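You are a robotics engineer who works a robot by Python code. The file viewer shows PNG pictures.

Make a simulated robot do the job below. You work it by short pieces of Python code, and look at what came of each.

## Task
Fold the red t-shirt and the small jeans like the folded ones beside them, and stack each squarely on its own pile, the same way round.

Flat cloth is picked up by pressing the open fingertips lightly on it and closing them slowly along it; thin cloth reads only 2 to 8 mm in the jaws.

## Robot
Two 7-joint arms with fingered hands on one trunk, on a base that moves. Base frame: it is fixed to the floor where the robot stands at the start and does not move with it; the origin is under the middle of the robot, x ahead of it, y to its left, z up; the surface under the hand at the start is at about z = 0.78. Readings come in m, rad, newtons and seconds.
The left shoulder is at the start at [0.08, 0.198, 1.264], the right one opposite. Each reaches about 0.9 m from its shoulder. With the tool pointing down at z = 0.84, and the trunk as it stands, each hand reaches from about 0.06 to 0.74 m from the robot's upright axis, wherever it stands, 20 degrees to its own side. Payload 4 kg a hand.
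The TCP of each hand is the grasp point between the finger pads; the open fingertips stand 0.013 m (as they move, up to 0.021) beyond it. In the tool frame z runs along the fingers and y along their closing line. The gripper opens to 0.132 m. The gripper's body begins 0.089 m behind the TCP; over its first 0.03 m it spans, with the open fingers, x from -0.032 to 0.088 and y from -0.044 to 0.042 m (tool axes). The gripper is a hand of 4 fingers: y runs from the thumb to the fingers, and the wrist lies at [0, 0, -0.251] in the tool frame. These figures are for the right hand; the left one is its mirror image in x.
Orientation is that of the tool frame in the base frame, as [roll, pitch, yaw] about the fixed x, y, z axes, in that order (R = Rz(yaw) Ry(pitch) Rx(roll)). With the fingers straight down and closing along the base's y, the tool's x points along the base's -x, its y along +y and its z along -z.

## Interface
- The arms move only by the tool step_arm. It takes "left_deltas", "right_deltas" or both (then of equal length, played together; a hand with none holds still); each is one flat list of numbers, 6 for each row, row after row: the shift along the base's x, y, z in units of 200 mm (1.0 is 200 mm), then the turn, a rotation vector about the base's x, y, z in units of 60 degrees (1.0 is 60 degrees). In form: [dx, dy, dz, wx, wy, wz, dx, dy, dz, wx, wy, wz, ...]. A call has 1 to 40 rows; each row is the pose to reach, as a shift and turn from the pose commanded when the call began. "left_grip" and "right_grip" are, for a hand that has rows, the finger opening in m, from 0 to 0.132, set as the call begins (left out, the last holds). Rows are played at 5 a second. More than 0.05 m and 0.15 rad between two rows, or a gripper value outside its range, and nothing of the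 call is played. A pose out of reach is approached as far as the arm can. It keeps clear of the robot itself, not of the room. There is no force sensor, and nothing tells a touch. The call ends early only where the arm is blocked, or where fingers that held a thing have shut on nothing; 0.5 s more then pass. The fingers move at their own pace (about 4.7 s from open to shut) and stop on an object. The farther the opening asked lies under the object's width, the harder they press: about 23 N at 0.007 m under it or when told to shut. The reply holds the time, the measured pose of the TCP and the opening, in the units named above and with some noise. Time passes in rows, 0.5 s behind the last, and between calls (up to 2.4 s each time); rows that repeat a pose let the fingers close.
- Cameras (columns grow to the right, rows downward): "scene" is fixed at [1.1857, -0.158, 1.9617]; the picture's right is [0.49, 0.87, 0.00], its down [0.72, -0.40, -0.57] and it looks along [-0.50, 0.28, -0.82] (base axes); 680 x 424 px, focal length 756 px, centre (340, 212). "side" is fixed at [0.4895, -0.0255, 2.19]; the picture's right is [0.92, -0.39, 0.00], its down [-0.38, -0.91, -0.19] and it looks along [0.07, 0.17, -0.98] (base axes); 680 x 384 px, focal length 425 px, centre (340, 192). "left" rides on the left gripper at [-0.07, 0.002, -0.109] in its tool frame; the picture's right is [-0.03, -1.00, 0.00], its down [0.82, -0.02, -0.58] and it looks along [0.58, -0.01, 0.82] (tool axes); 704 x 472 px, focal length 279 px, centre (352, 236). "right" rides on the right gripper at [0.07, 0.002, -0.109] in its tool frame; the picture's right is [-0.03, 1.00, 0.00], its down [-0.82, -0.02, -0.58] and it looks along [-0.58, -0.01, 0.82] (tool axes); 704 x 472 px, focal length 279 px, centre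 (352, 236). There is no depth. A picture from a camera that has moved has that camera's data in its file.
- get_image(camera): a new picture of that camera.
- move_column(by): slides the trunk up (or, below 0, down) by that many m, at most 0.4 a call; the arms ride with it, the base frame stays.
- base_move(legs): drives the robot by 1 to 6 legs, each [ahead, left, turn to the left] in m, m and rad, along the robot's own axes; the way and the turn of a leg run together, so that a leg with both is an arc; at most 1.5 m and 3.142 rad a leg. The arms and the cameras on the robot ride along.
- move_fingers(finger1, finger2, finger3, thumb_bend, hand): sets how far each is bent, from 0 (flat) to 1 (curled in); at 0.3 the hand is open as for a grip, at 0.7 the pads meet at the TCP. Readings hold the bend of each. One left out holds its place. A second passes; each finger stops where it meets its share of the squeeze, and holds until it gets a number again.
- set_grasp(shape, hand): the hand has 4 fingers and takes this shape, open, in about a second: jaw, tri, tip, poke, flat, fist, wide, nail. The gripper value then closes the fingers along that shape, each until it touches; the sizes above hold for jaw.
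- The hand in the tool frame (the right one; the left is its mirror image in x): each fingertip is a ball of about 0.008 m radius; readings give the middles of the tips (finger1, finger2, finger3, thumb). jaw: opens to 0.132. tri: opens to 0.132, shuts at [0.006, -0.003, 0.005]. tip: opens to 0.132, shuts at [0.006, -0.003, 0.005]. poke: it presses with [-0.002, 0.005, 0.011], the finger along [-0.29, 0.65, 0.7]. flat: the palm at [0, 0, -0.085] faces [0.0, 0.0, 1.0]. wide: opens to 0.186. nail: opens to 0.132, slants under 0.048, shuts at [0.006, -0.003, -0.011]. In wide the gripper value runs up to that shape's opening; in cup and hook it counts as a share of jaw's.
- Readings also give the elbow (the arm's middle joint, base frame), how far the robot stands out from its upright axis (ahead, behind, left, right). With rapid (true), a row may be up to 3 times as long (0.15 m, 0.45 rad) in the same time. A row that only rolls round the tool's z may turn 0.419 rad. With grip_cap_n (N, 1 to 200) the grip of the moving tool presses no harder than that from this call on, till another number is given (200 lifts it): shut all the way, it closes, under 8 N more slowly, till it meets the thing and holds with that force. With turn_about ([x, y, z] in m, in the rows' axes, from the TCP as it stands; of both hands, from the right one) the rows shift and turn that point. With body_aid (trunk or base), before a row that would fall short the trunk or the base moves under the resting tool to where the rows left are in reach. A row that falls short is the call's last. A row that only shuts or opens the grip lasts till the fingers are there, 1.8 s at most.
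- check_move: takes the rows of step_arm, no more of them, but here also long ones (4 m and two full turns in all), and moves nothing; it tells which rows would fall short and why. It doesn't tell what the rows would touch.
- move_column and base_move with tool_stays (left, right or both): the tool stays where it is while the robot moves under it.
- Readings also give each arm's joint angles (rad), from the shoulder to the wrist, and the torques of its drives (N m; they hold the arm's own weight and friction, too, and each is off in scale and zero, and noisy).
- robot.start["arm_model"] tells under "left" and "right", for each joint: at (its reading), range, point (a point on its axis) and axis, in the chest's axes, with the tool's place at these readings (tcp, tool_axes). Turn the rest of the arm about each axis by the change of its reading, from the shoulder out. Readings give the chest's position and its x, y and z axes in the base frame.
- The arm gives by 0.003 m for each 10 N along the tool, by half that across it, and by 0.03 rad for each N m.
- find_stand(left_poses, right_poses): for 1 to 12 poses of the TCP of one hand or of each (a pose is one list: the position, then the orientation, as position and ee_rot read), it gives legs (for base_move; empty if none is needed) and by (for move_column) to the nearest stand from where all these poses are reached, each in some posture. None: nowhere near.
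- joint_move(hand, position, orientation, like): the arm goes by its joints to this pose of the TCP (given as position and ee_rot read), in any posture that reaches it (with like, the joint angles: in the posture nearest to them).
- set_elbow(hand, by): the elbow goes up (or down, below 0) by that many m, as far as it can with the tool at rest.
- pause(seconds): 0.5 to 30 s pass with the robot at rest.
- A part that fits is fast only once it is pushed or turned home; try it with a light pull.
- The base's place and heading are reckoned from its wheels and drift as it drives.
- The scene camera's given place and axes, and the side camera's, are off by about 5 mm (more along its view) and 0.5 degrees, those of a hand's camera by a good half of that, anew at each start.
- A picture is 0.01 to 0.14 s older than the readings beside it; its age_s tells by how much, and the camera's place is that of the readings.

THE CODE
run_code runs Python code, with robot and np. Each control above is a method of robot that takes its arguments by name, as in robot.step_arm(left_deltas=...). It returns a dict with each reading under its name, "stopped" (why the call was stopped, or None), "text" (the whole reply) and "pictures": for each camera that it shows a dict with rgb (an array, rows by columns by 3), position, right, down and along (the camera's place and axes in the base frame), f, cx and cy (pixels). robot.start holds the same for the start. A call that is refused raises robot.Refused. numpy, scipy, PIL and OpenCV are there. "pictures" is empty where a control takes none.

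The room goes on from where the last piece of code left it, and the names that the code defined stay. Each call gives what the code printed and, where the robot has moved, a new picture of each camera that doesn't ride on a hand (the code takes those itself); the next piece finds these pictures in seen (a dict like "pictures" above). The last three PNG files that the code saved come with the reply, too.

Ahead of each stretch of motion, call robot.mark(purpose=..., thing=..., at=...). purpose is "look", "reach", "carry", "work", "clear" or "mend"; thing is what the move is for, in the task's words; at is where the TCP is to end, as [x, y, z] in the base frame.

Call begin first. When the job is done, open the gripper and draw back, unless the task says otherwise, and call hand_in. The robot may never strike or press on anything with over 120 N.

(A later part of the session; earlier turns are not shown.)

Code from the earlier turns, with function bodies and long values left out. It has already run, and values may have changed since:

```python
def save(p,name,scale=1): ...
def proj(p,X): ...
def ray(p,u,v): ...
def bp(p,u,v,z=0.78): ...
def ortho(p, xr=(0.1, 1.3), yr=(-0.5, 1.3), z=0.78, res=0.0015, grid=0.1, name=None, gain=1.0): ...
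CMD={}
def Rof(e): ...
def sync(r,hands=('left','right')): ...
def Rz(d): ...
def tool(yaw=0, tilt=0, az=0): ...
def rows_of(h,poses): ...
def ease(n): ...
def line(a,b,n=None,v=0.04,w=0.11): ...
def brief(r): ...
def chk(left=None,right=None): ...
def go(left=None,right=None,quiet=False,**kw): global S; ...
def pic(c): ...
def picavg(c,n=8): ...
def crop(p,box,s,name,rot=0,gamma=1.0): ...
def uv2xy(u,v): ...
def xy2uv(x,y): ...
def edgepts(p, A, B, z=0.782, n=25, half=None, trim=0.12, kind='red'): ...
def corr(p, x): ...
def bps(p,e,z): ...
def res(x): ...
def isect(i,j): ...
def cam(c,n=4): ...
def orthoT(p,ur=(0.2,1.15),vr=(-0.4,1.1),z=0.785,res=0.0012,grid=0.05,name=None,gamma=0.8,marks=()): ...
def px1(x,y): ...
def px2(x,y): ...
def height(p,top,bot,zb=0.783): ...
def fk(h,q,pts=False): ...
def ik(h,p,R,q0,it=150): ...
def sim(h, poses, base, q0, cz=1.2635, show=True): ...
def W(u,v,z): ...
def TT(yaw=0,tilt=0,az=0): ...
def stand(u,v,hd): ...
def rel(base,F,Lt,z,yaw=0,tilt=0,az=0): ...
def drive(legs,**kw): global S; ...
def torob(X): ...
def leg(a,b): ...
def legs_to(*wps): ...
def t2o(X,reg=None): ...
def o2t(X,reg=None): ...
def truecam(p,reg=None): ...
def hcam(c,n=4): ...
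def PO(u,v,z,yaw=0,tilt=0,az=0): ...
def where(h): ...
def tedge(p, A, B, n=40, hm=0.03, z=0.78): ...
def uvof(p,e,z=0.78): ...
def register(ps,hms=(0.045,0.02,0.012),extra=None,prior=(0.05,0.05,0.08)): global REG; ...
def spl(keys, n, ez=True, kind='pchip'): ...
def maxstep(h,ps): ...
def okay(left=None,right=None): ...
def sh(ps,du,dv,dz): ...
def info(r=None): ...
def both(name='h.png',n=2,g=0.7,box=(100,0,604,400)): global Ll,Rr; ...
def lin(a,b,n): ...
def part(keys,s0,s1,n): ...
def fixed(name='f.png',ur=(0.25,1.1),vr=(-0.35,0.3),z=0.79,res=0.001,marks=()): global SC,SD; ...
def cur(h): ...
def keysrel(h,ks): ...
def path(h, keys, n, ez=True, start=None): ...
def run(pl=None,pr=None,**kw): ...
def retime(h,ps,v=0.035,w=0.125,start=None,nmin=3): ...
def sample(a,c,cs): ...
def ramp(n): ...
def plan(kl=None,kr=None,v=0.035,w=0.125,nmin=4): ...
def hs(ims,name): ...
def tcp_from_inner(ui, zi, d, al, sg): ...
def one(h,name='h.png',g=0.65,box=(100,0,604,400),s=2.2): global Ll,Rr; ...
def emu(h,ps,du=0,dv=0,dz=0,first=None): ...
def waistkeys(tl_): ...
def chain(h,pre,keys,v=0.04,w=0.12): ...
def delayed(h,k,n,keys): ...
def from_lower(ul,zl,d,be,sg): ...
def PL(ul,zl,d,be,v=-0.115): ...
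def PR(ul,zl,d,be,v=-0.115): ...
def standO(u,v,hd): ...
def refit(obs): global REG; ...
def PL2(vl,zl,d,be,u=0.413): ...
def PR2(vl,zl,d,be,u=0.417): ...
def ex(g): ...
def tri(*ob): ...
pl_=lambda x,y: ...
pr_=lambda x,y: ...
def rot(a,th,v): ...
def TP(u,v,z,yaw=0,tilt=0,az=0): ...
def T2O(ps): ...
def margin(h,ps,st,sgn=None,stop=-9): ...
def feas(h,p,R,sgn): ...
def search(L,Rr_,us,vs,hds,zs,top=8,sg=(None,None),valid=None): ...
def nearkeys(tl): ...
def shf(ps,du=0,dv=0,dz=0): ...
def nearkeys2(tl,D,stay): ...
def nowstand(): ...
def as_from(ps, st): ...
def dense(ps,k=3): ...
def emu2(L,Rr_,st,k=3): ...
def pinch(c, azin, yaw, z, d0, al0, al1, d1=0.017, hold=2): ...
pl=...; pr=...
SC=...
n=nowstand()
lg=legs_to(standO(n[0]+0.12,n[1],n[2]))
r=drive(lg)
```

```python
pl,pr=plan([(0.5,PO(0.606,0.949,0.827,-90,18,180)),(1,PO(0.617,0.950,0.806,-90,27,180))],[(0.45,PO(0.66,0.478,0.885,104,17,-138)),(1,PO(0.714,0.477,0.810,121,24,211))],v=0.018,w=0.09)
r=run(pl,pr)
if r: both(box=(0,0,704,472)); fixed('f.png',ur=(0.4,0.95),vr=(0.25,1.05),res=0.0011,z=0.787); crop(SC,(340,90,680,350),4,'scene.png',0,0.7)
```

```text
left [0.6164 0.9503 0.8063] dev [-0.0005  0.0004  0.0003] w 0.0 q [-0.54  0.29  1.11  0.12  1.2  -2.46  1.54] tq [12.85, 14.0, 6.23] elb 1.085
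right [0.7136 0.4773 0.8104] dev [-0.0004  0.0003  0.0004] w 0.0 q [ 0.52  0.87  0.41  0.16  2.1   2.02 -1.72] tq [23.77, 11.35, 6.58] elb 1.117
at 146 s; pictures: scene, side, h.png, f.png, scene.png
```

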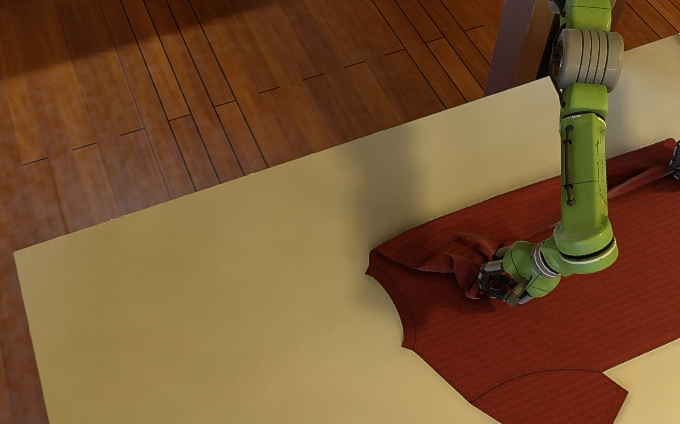

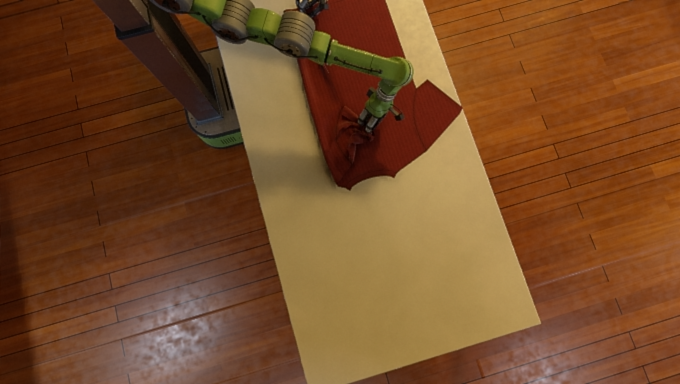

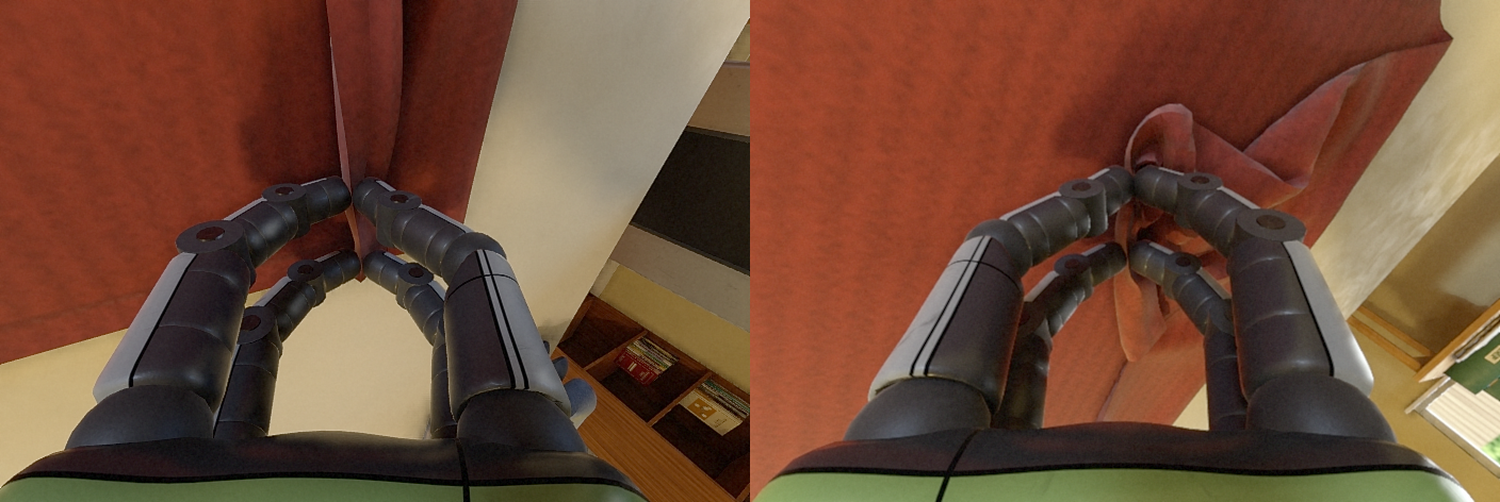

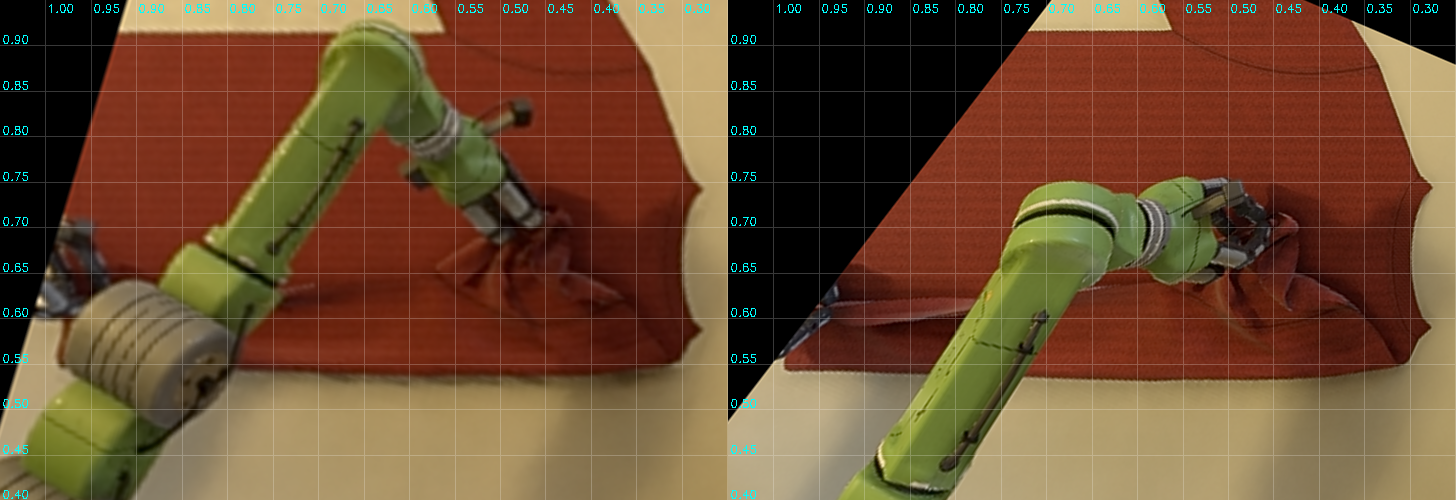

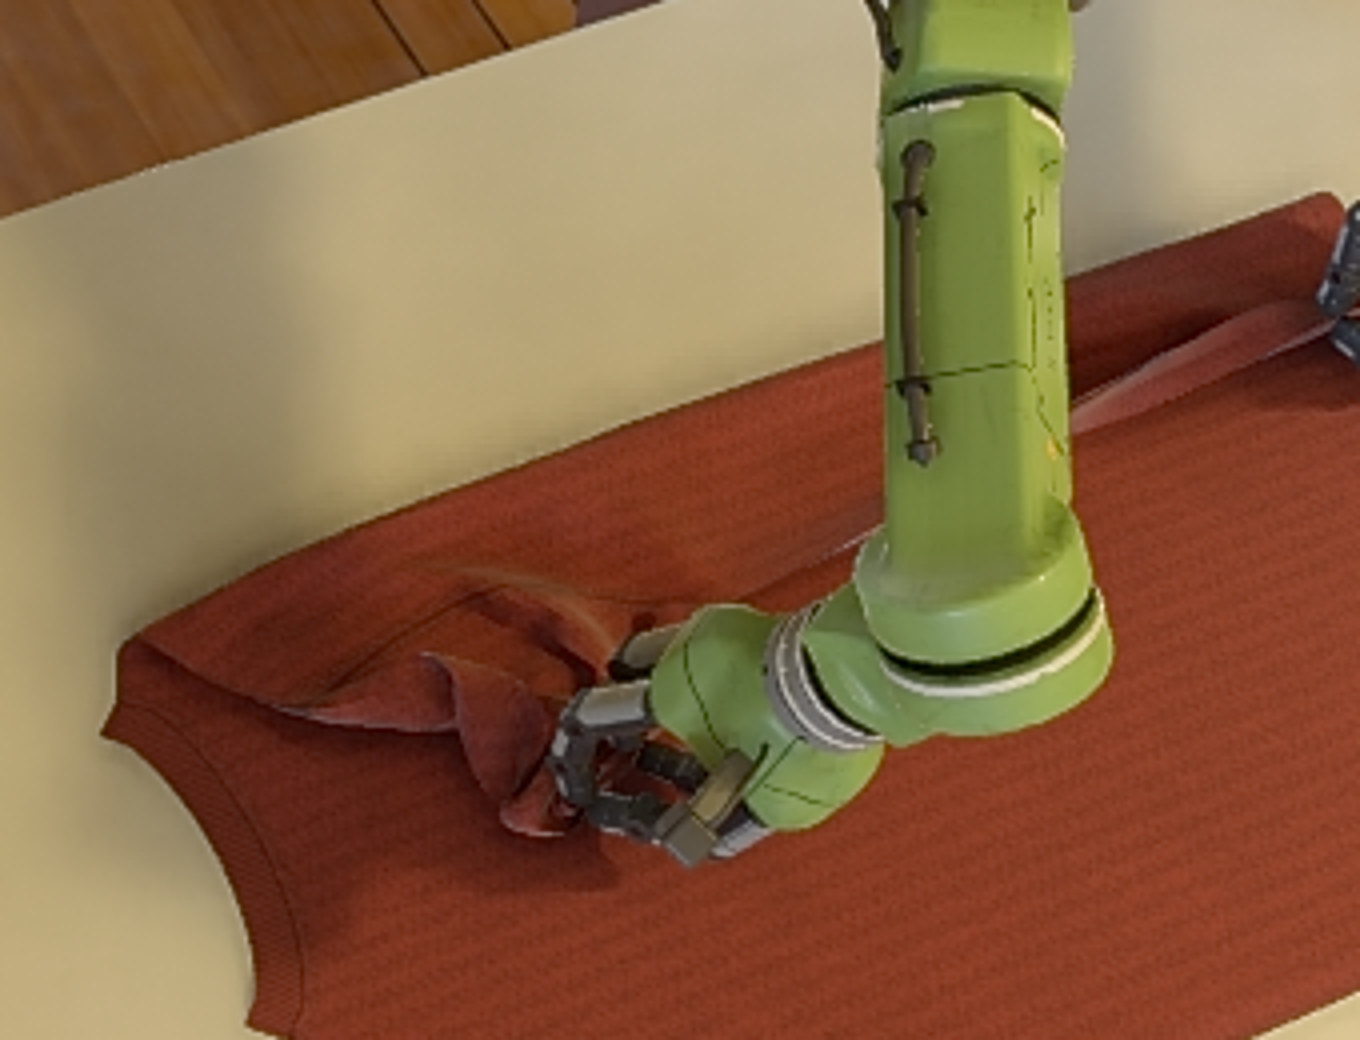

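```python
pl=path('left',[(0.3,PO(0.620,0.950,0.809,-90,27,180)),(0.7,PO(0.648,0.950,0.816,-90,25,180)),(1,PO(0.668,0.950,0.85,-90,16,180))],12,ez=False)
pr=path('right',[(0.3,PO(0.717,0.478,0.812,121,23,211)),(0.7,PO(0.748,0.485,0.817,119,16,211)),(1,PO(0.768,0.495,0.85,117,7,211))],12,ez=False)
robot.mark(purpose='clear',thing='red t-shirt',at=list(pr[-1][0]))
r=run(pl,pr,left_grip=0.04,right_grip=0.04)
if r: both(box=(0,0,704,472)); fixed('f.png',ur=(0.4,0.95),vr=(0.25,1.05),res=0.0011,z=0.787); crop(SC,(340,90,680,350),4,'scene.png',0,0.7)
```

```text
left [0.6677 0.9501 0.8508] dev [-0.0002  0.0002  0.0008] w 0.04 q [-0.53  0.31  1.17  0.19  1.1  -2.45  1.51] tq [14.48, 14.07, 6.22] elb 1.1
right [0.7674 0.4951 0.8502] dev [-0.0006  0.0001  0.0002] w 0.0403 q [ 0.55  0.82  0.52  0.29  2.33  2.07 -1.73] tq [24.11, 11.71, 6.25] elb 1.121
at 148 s; pictures: scene, side, h.png, f.png, scene.png
```

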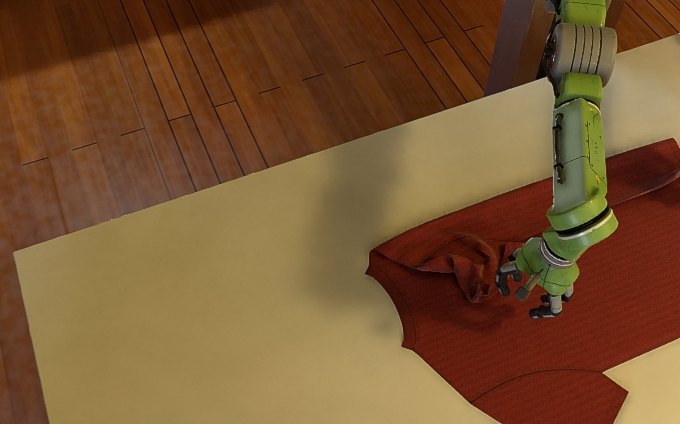

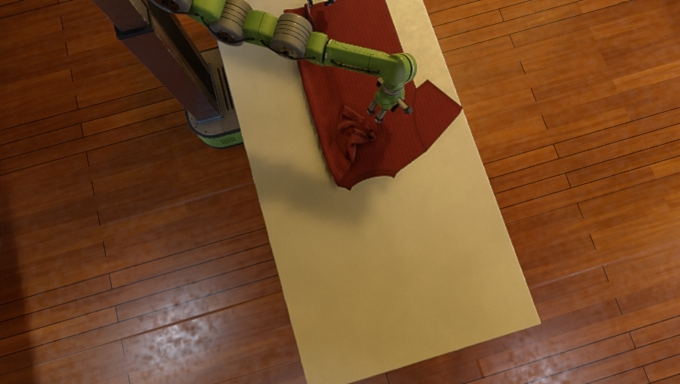

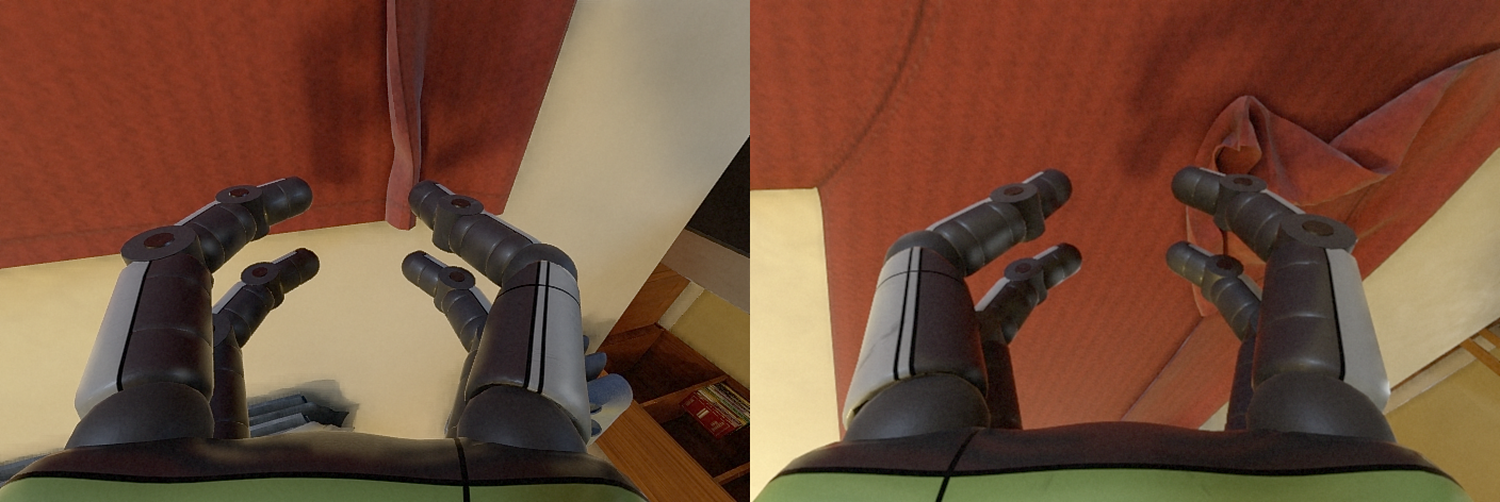

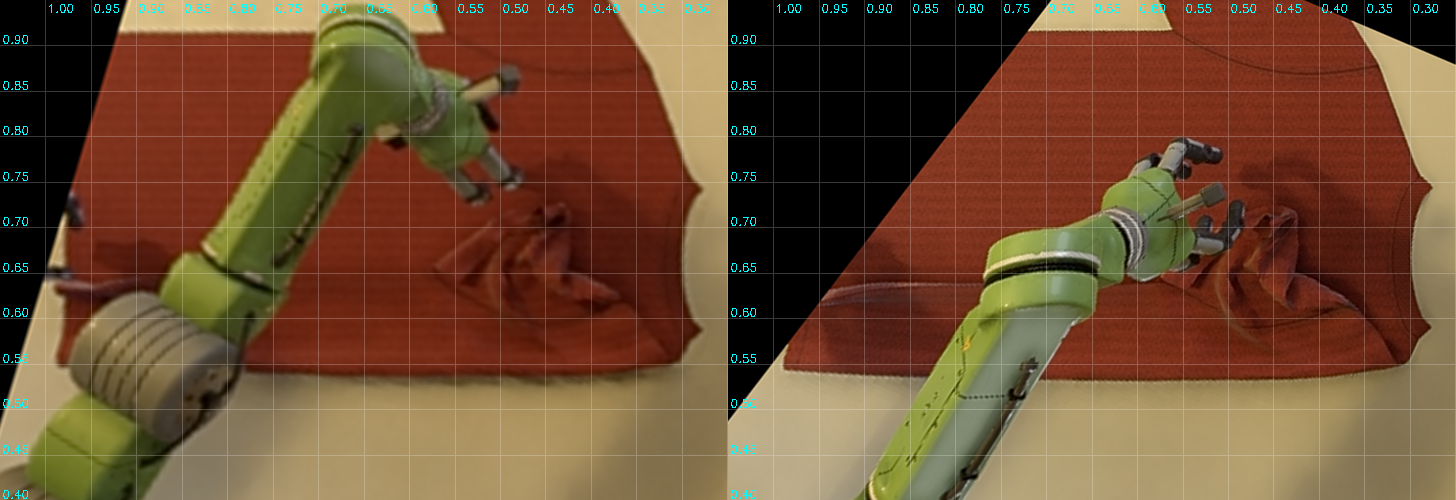

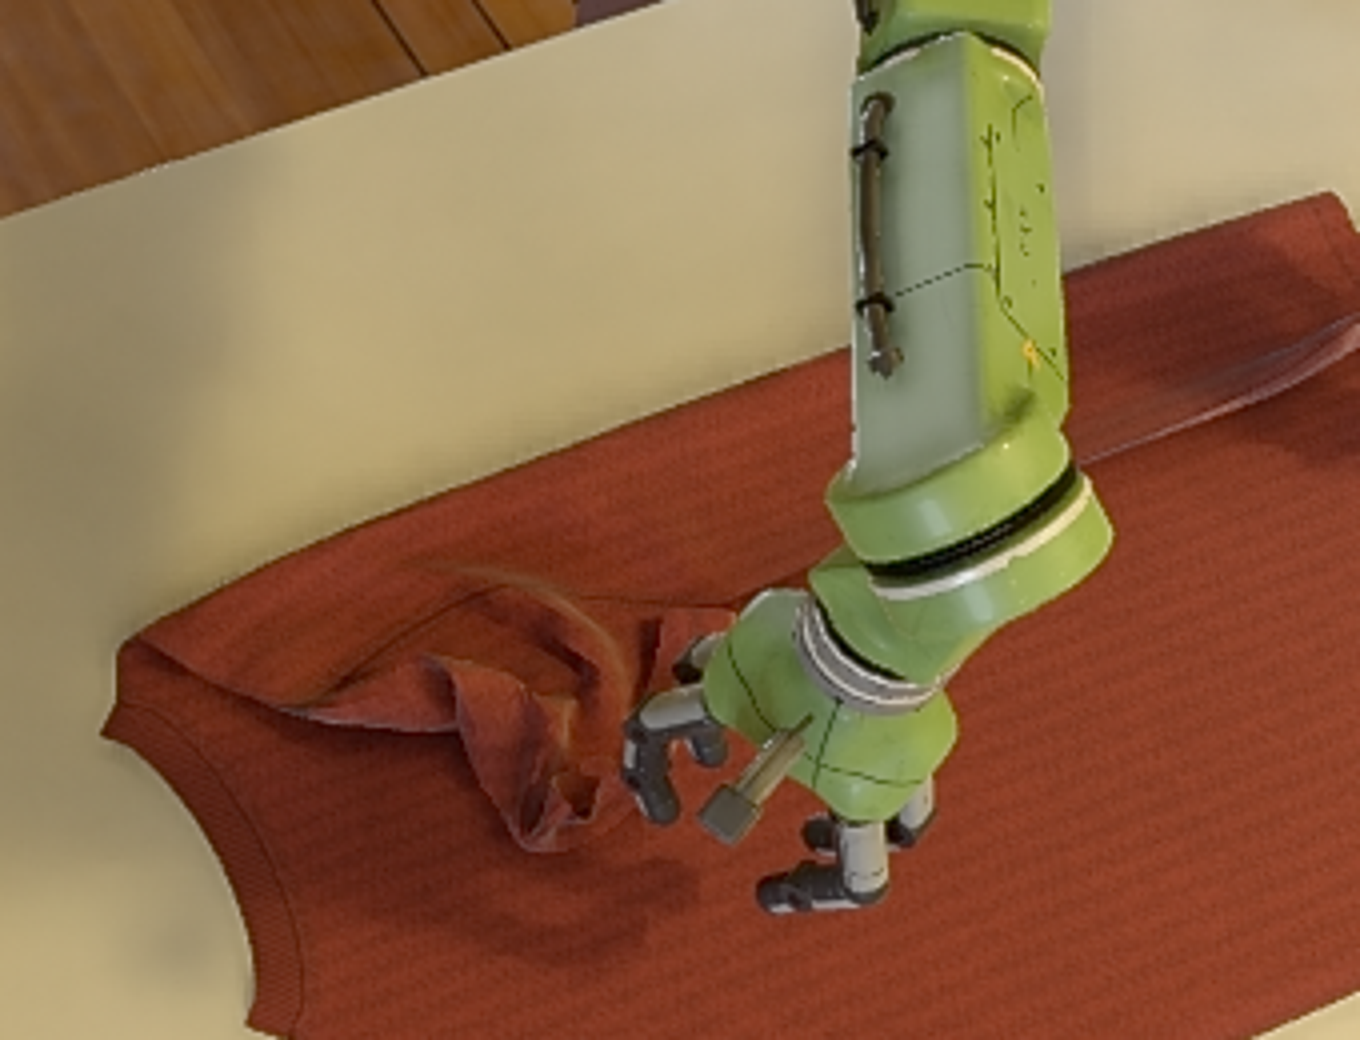

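```python
Rr=hcam('right',8); SC=cam('scene',10); SD=cam('side',10)
def red(p):
    q=dict(p); a=np.asarray(p['rgb']).astype(float); q['rgb']=np.clip(a*np.array([1.5,2.2,2.2]),0,255); return q
crop(red(Rr),(380,20,704,330),3.5,'c1.png',0,0.9)
hs([orthoT(red(p),ur=(0.52,0.8),vr=(0.3,0.62),z=0.795,res=0.0006,grid=0.02,gamma=1) for p in (SD,SC,Rr)],'o1.png')
crop(red(SC),(400,215,540,315),9,'c2.png',0,0.9)
print(xy2uv(*Rr['position'][:2]),Rr['position'][2])
```

```text
[0.80652158 0.43788597] 0.9609324987071115
at 148 s; pictures: c1.png, o1.png, c2.png
```

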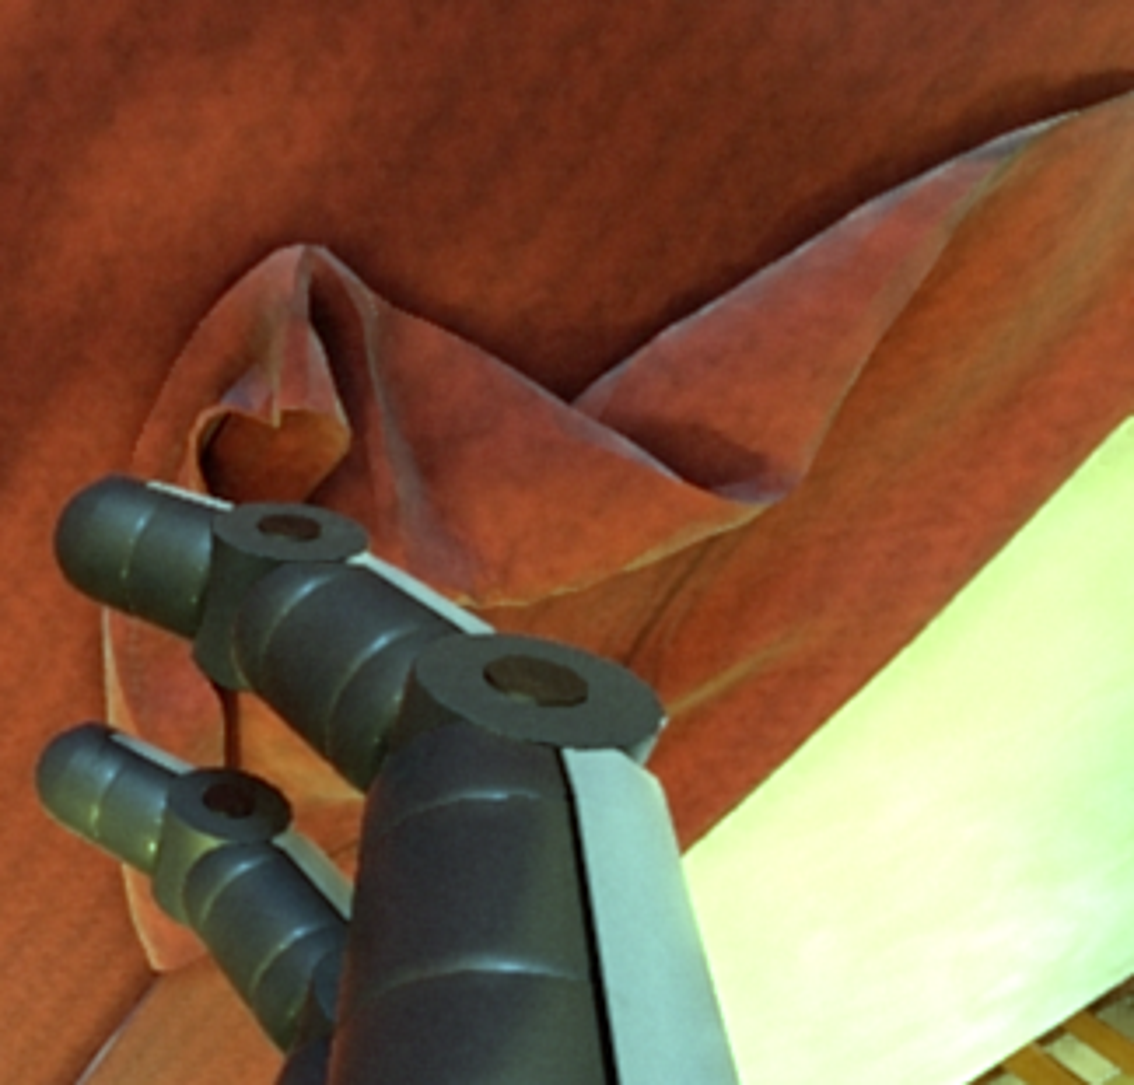

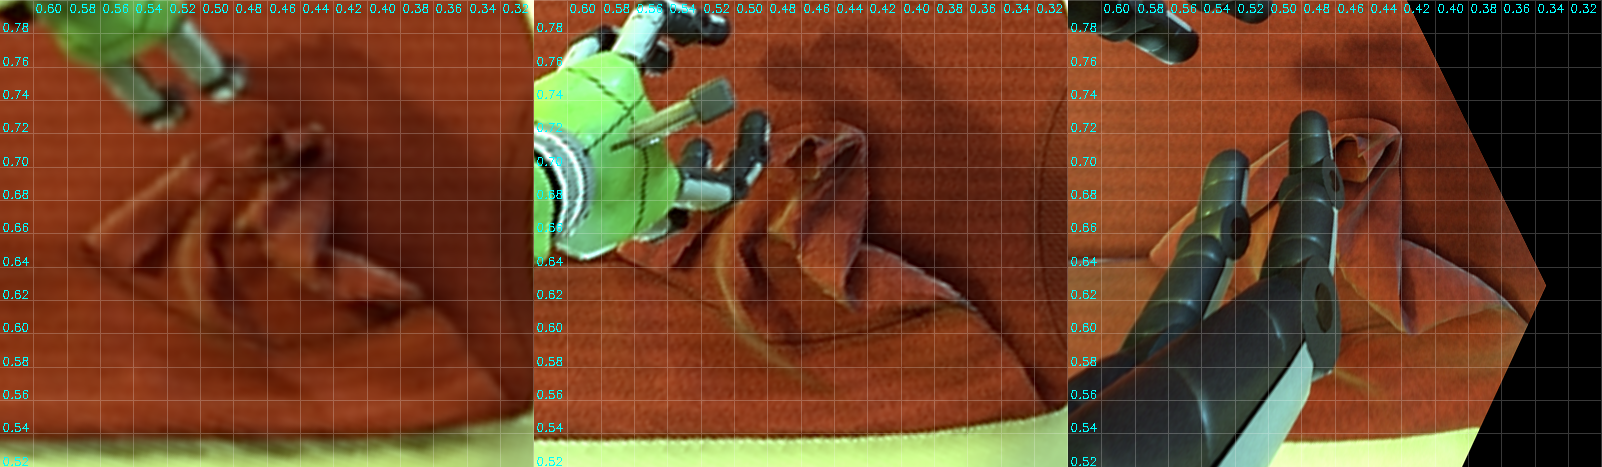

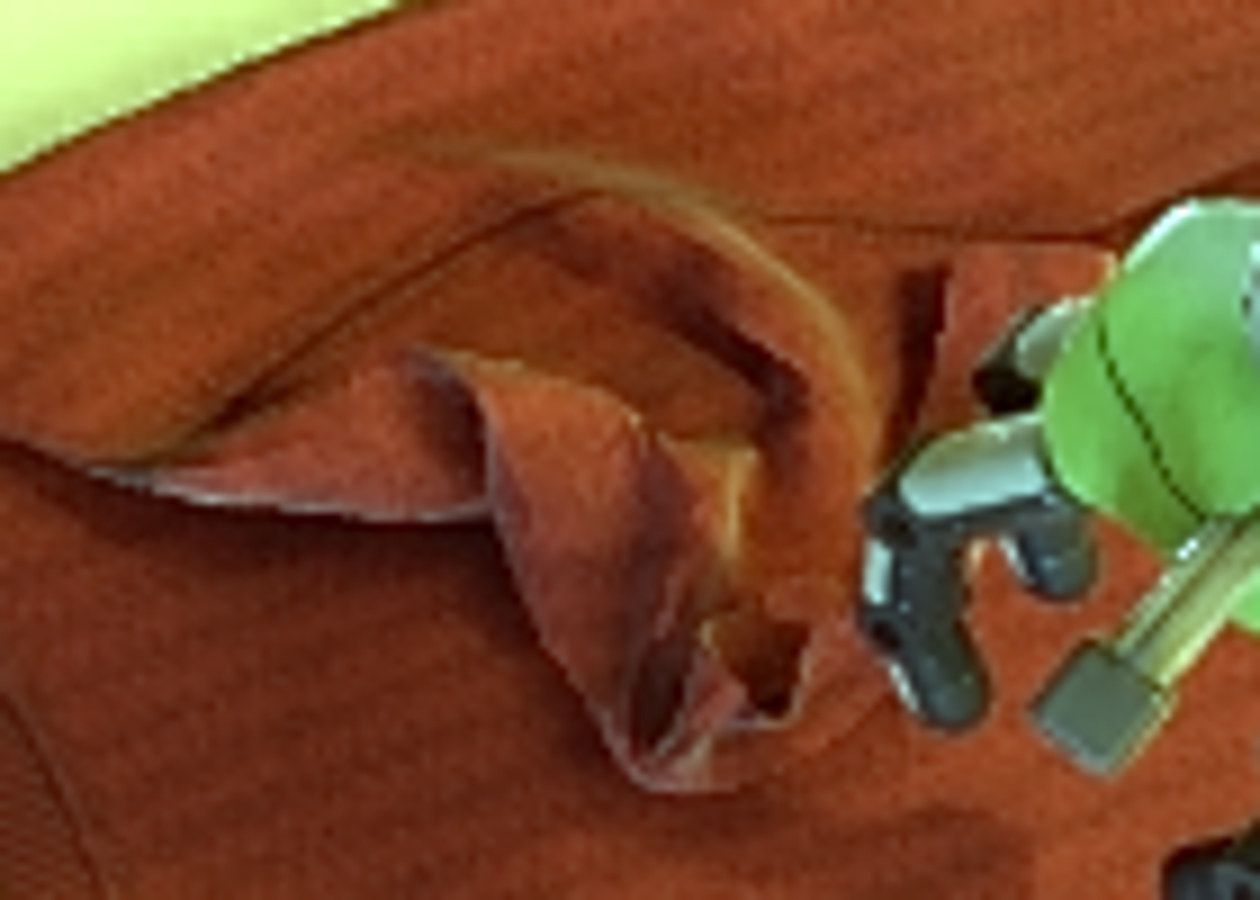

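```python
c1=lambda x,y:(380+x/3.5,20+y/3.5); c2=lambda x,y:(400+x/9,215+y/9)
print('notch',tri((Rr,c1(278,425)),(SC,c2(748,712))))
print('apex',tri((Rr,c1(305,245)),(SC,c2(650,790))))
print('rim -u',tri((Rr,c1(348,435)),(SC,c2(705,625))))
print('rim +u',tri((Rr,c1(205,415)),(SC,c2(790,720))))
print('peak',tri((Rr,c1(790,495)),(SC,c2(420,355))))
print('lower corner',tri((Rr,c1(160,970)),(SC,c2(1112,245))))
print('cross',tri((Rr,c1(575,402)),(SC,c2(495,512))))
crop(red(SD),(325,95,395,185),12,'c1.png',0,0.9)
```

```text
notch (array([0.718, 0.444, 0.811]), [np.float64(4.1), np.float64(1.3)])
apex (array([0.723, 0.421, 0.8  ]), [np.float64(0.5), np.float64(0.2)])
rim -u (array([0.703, 0.442, 0.813]), [np.float64(3.4), np.float64(1.1)])
rim +u (array([0.726, 0.449, 0.81 ]), [np.float64(2.3), np.float64(0.7)])
peak (array([0.629, 0.418, 0.819]), [np.float64(1.2), np.float64(0.4)])
lower corner (array([0.648, 0.57 , 0.796]), [np.float64(0.5), np.float64(0.2)])
cross (array([0.658, 0.421, 0.8  ]), [np.float64(3.5), np.float64(1.2)])
at 148 s; pictures: c1.png
```

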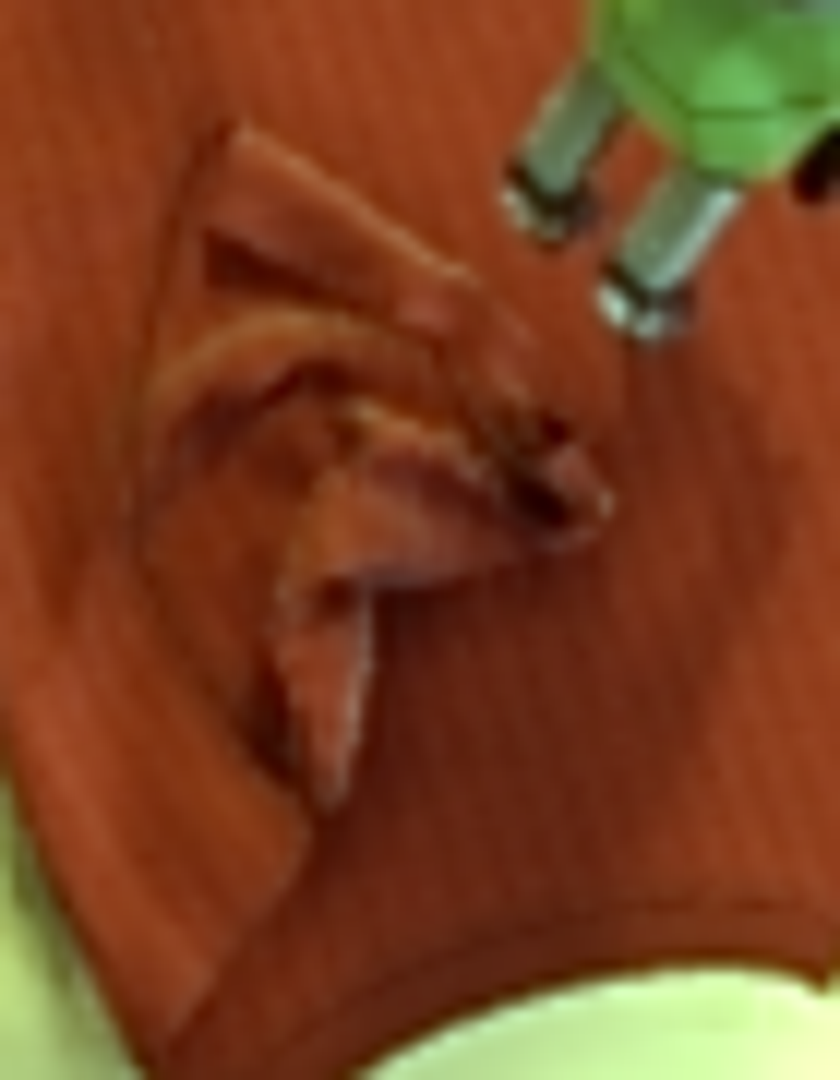

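```python
Ll=hcam('left',10); crop(Ll,(215,345,355,420),9,'c2.png',180,0.6)
_,pr=plan(None,[(0.6,PO(0.717,0.424,0.848,95,3,211)),(1,PO(0.713,0.418,0.809,90,0,0))],v=0.016)
robot.mark(purpose='mend',thing='red t-shirt',at=list(pr[-1][0]))
r=run(None,pr,right_grip=0.032)
if r: Rr=hcam('right',4); crop(red(Rr),(200,80,520,330),3.5,'c1.png',0,0.9)
```

```text
left [0.6678 0.9502 0.8504] dev [-0.0001  0.0002  0.0004] w 0.04 q [-0.53  0.31  1.17  0.18  1.1  -2.45  1.51] tq [14.25, 13.76, 6.37] elb 1.1
right [0.7124 0.4181 0.8088] dev [-0.0006  0.0002 -0.0002] w 0.0315 q [ 0.75  0.78  0.4   0.43  2.5   1.96 -1.39] tq [24.93, 11.92, 6.84] elb 1.088
at 151 s; pictures: scene, side, c2.png, c1.png
```

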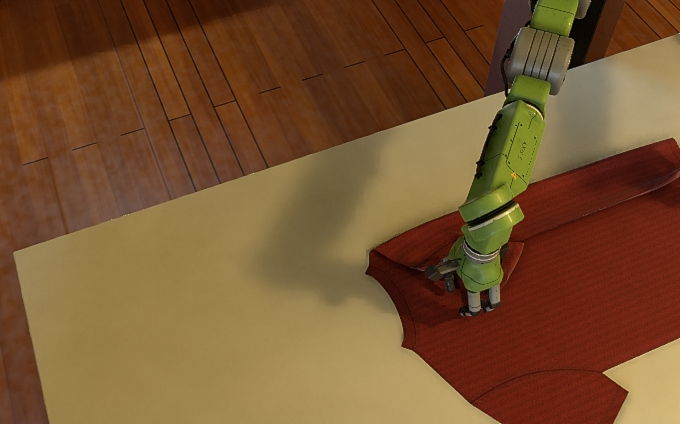

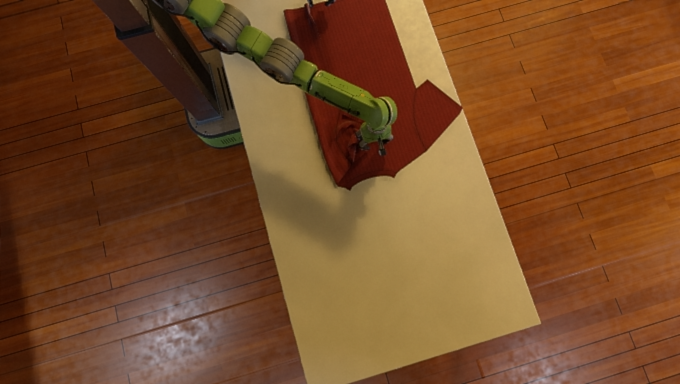

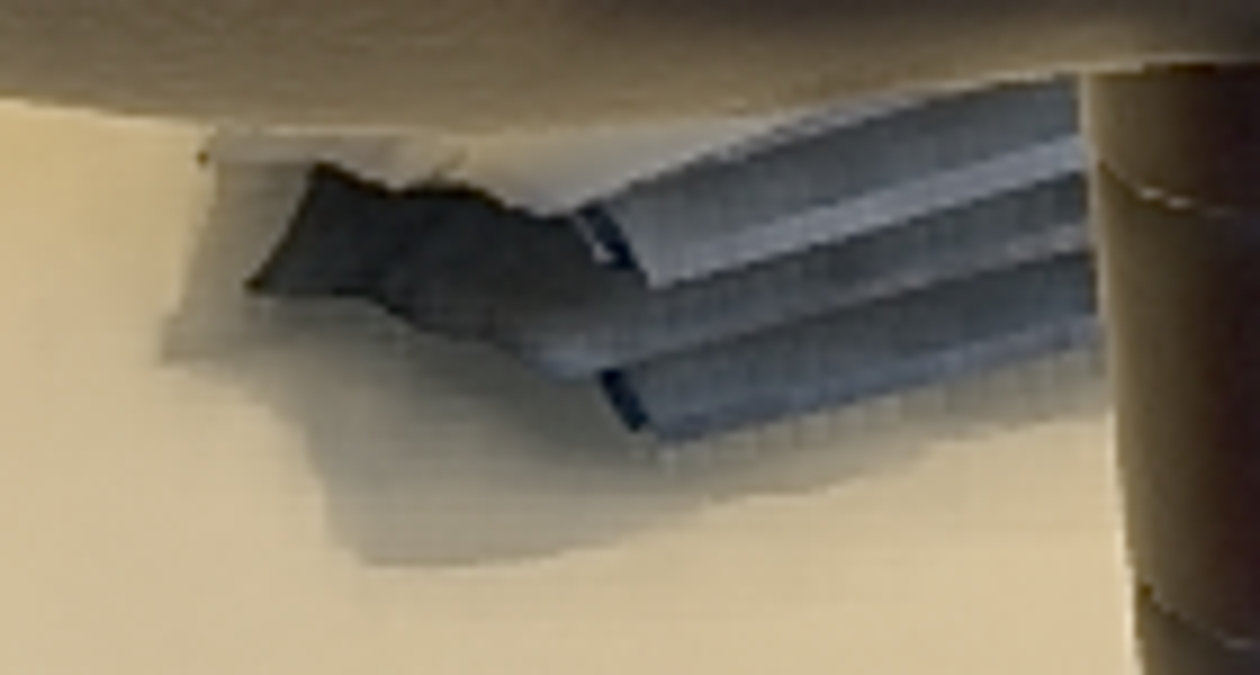

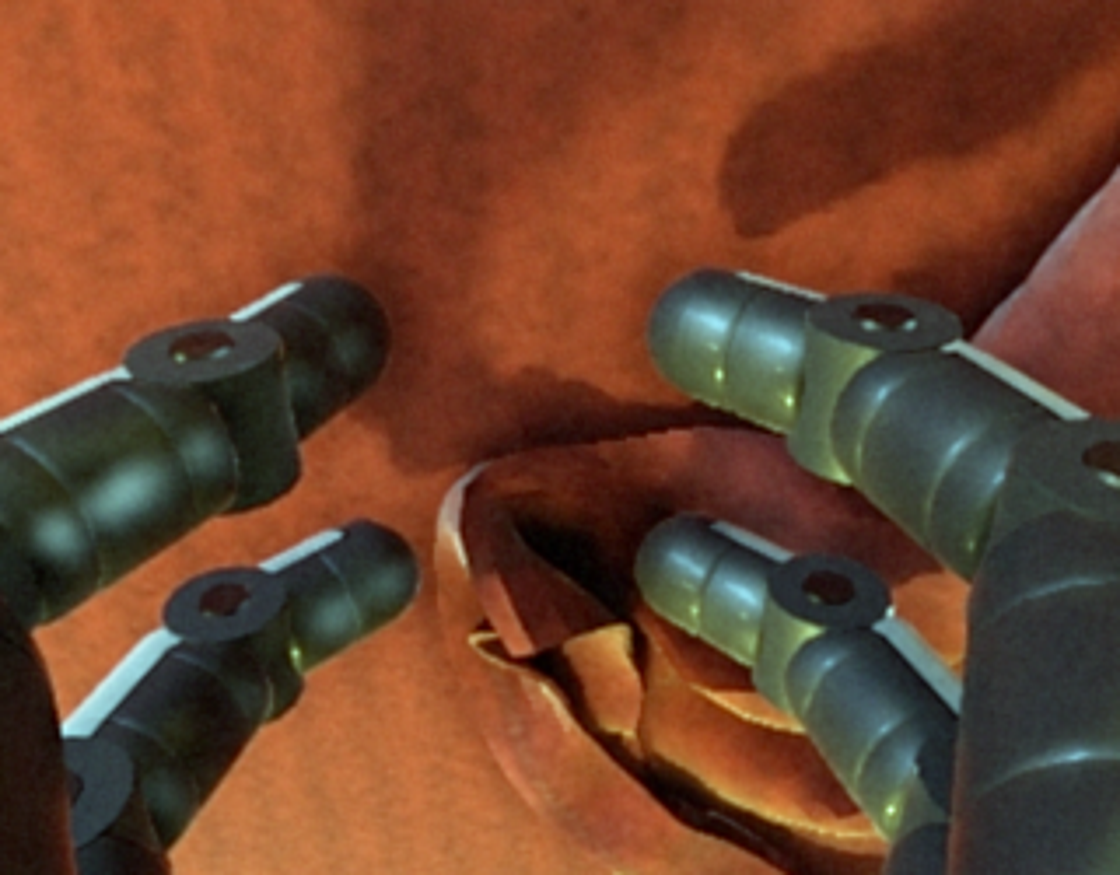

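```python
hold=[CMD['right']]*6
pr=chain('right',hold,[(0.45,PO(0.728,0.420,0.832,90,3,-30)),(1,PO(0.760,0.424,0.826,90,7,-30))],v=0.01)
r=run(None,pr,right_grip=0.0)
if r: Rr=hcam('right',4); crop(red(Rr),(200,0,704,400),2.5,'c1.png',0,0.9); SC=cam('scene',4); SD=cam('side',4); hs([orthoT(red(p),ur=(0.5,0.85),vr=(0.27,0.66),z=0.79,res=0.0006,grid=0.05,gamma=1) for p in (SD,SC)],'o1.png')
```

```text
left [0.6679 0.9501 0.8504] dev [-0.0001  0.0001  0.0004] w 0.04 q [-0.53  0.31  1.17  0.18  1.1  -2.45  1.51] tq [14.62, 14.01, 6.62] elb 1.1
right [0.76   0.4243 0.8261] dev [0.     0.0003 0.0001] w 0.0 q [ 0.7   0.78  0.39  0.49  2.57  1.87 -1.3 ] tq [23.57, 12.79, 6.56] elb 1.087
at 157 s; pictures: scene, side, c1.png, o1.png
```

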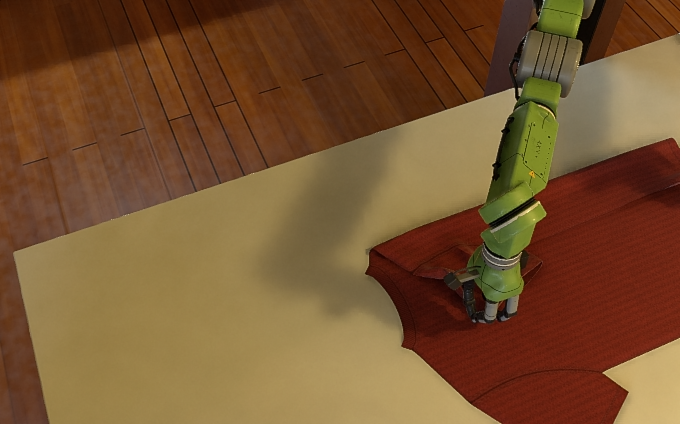

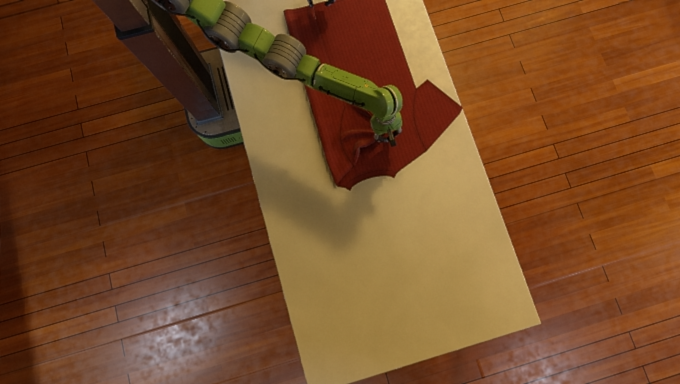

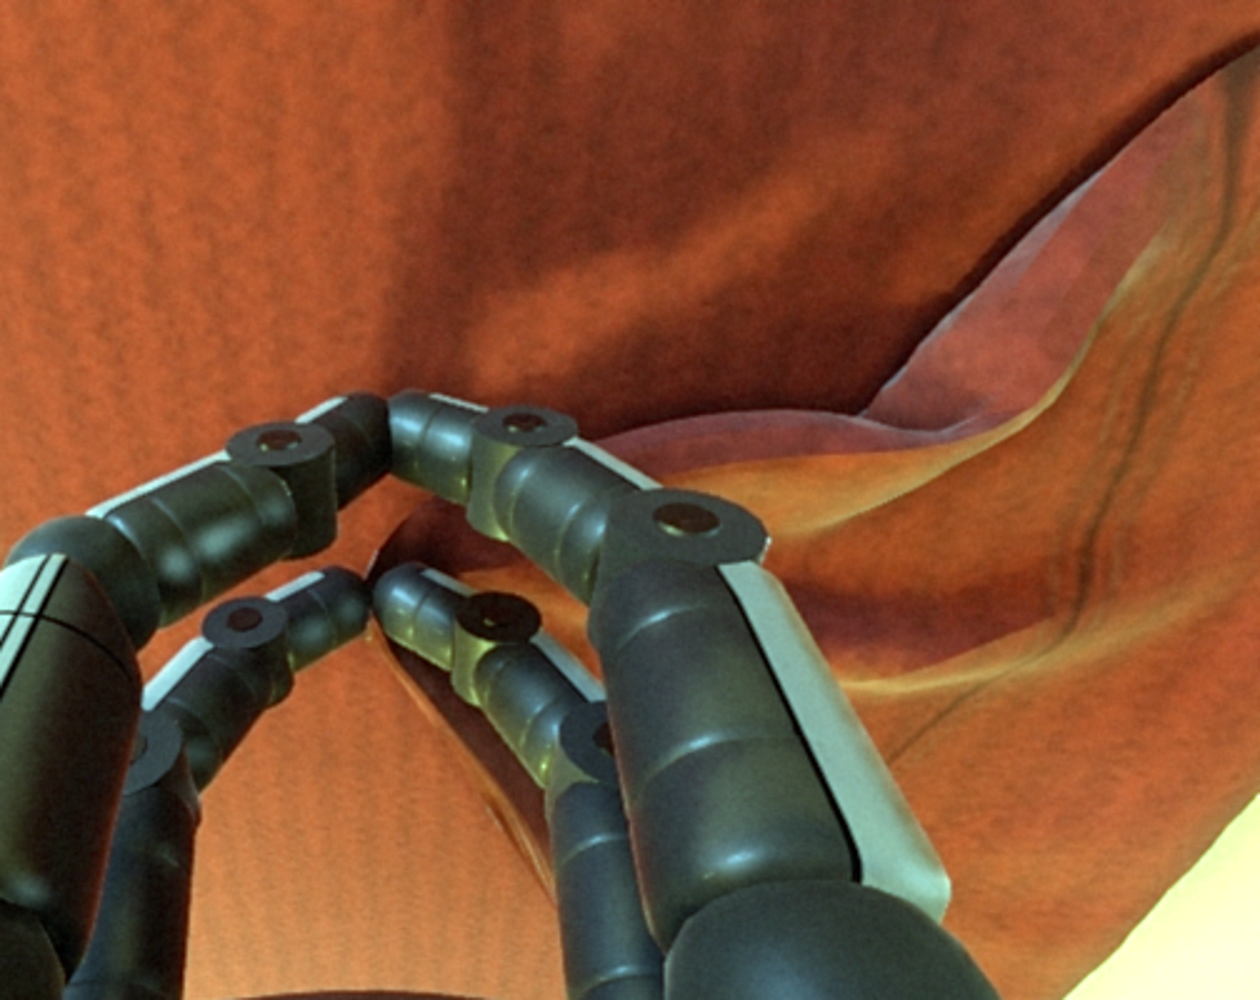

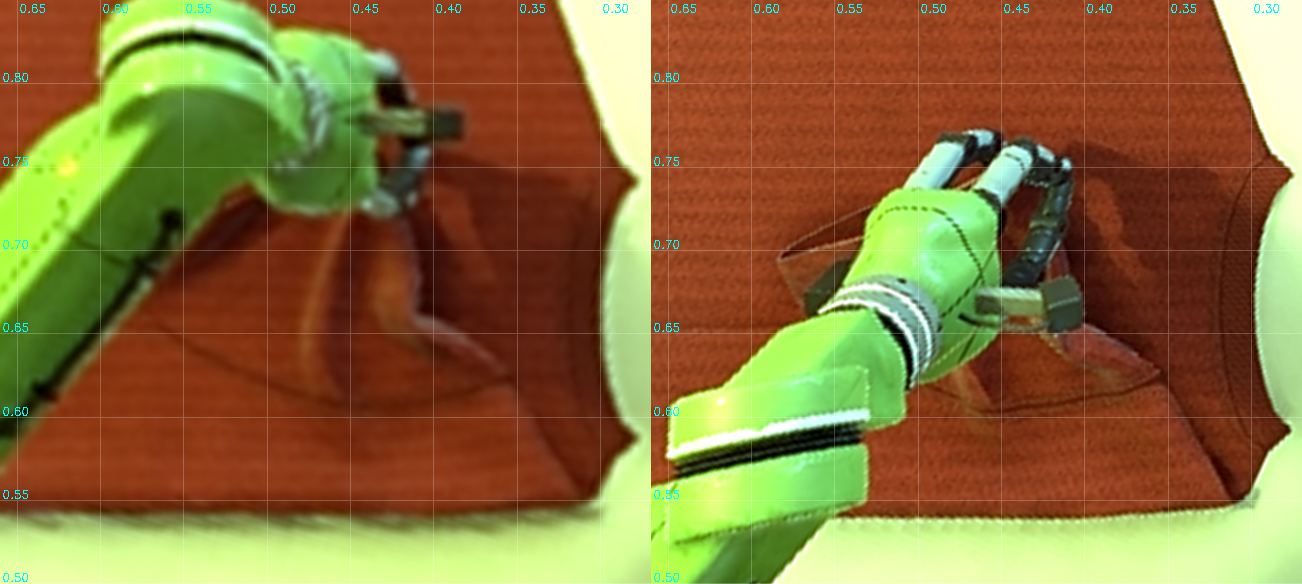

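```python
_,pr=plan(None,[(1,PO(0.770,0.434,0.803,92,3,-60))],v=0.008)
r=run(None,pr)
if r:
    pr=path('right',[(0.4,PO(0.773,0.434,0.806,92,3,-60)),(0.7,PO(0.778,0.44,0.83,92,5,-45)),(1,PO(0.765,0.47,0.885,92,8,-45))],10,ez=False)
    robot.mark(purpose='clear',thing='red t-shirt',at=list(pr[-1][0]))
    r=run(None,pr,right_grip=0.034)
if r: Rr=hcam('right',4); crop(red(Rr),(200,0,704,400),2.5,'c1.png',0,0.9); SC=cam('scene',4); SD=cam('side',4); hs([orthoT(red(p),ur=(0.5,0.85),vr=(0.27,0.66),z=0.79,res=0.0006,grid=0.05,gamma=1) for p in (SD,SC)],'o1.png')
```

```text
left [0.6679 0.9501 0.8504] dev [-0.0001  0.0001  0.0004] w 0.04 q [-0.53  0.31  1.17  0.18  1.1  -2.45  1.51] tq [14.69, 13.75, 6.45] elb 1.1
right [0.7703 0.433  0.8037] dev [ 0.0002 -0.001   0.0007] w 0.0 q [ 0.67  1.04  0.12  0.34  2.6   1.73 -1.23] tq [25.05, 11.68, 6.99] elb 1.118
left [0.6676 0.9504 0.8506] dev [-0.0003  0.0005  0.0006] w 0.04 q [-0.53  0.32  1.17  0.18  1.1  -2.45  1.51] tq [14.4, 13.96, 6.61] elb 1.1
right [0.7648 0.4703 0.8859] dev [-0.0002  0.0004  0.0009] w 0.0341 q [ 0.62  0.56  0.71  0.58  2.39  2.12 -1.4 ] tq [22.56, 11.61, 6.41] elb 1.083
at 164 s; pictures: scene, side, c1.png, o1.png
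```

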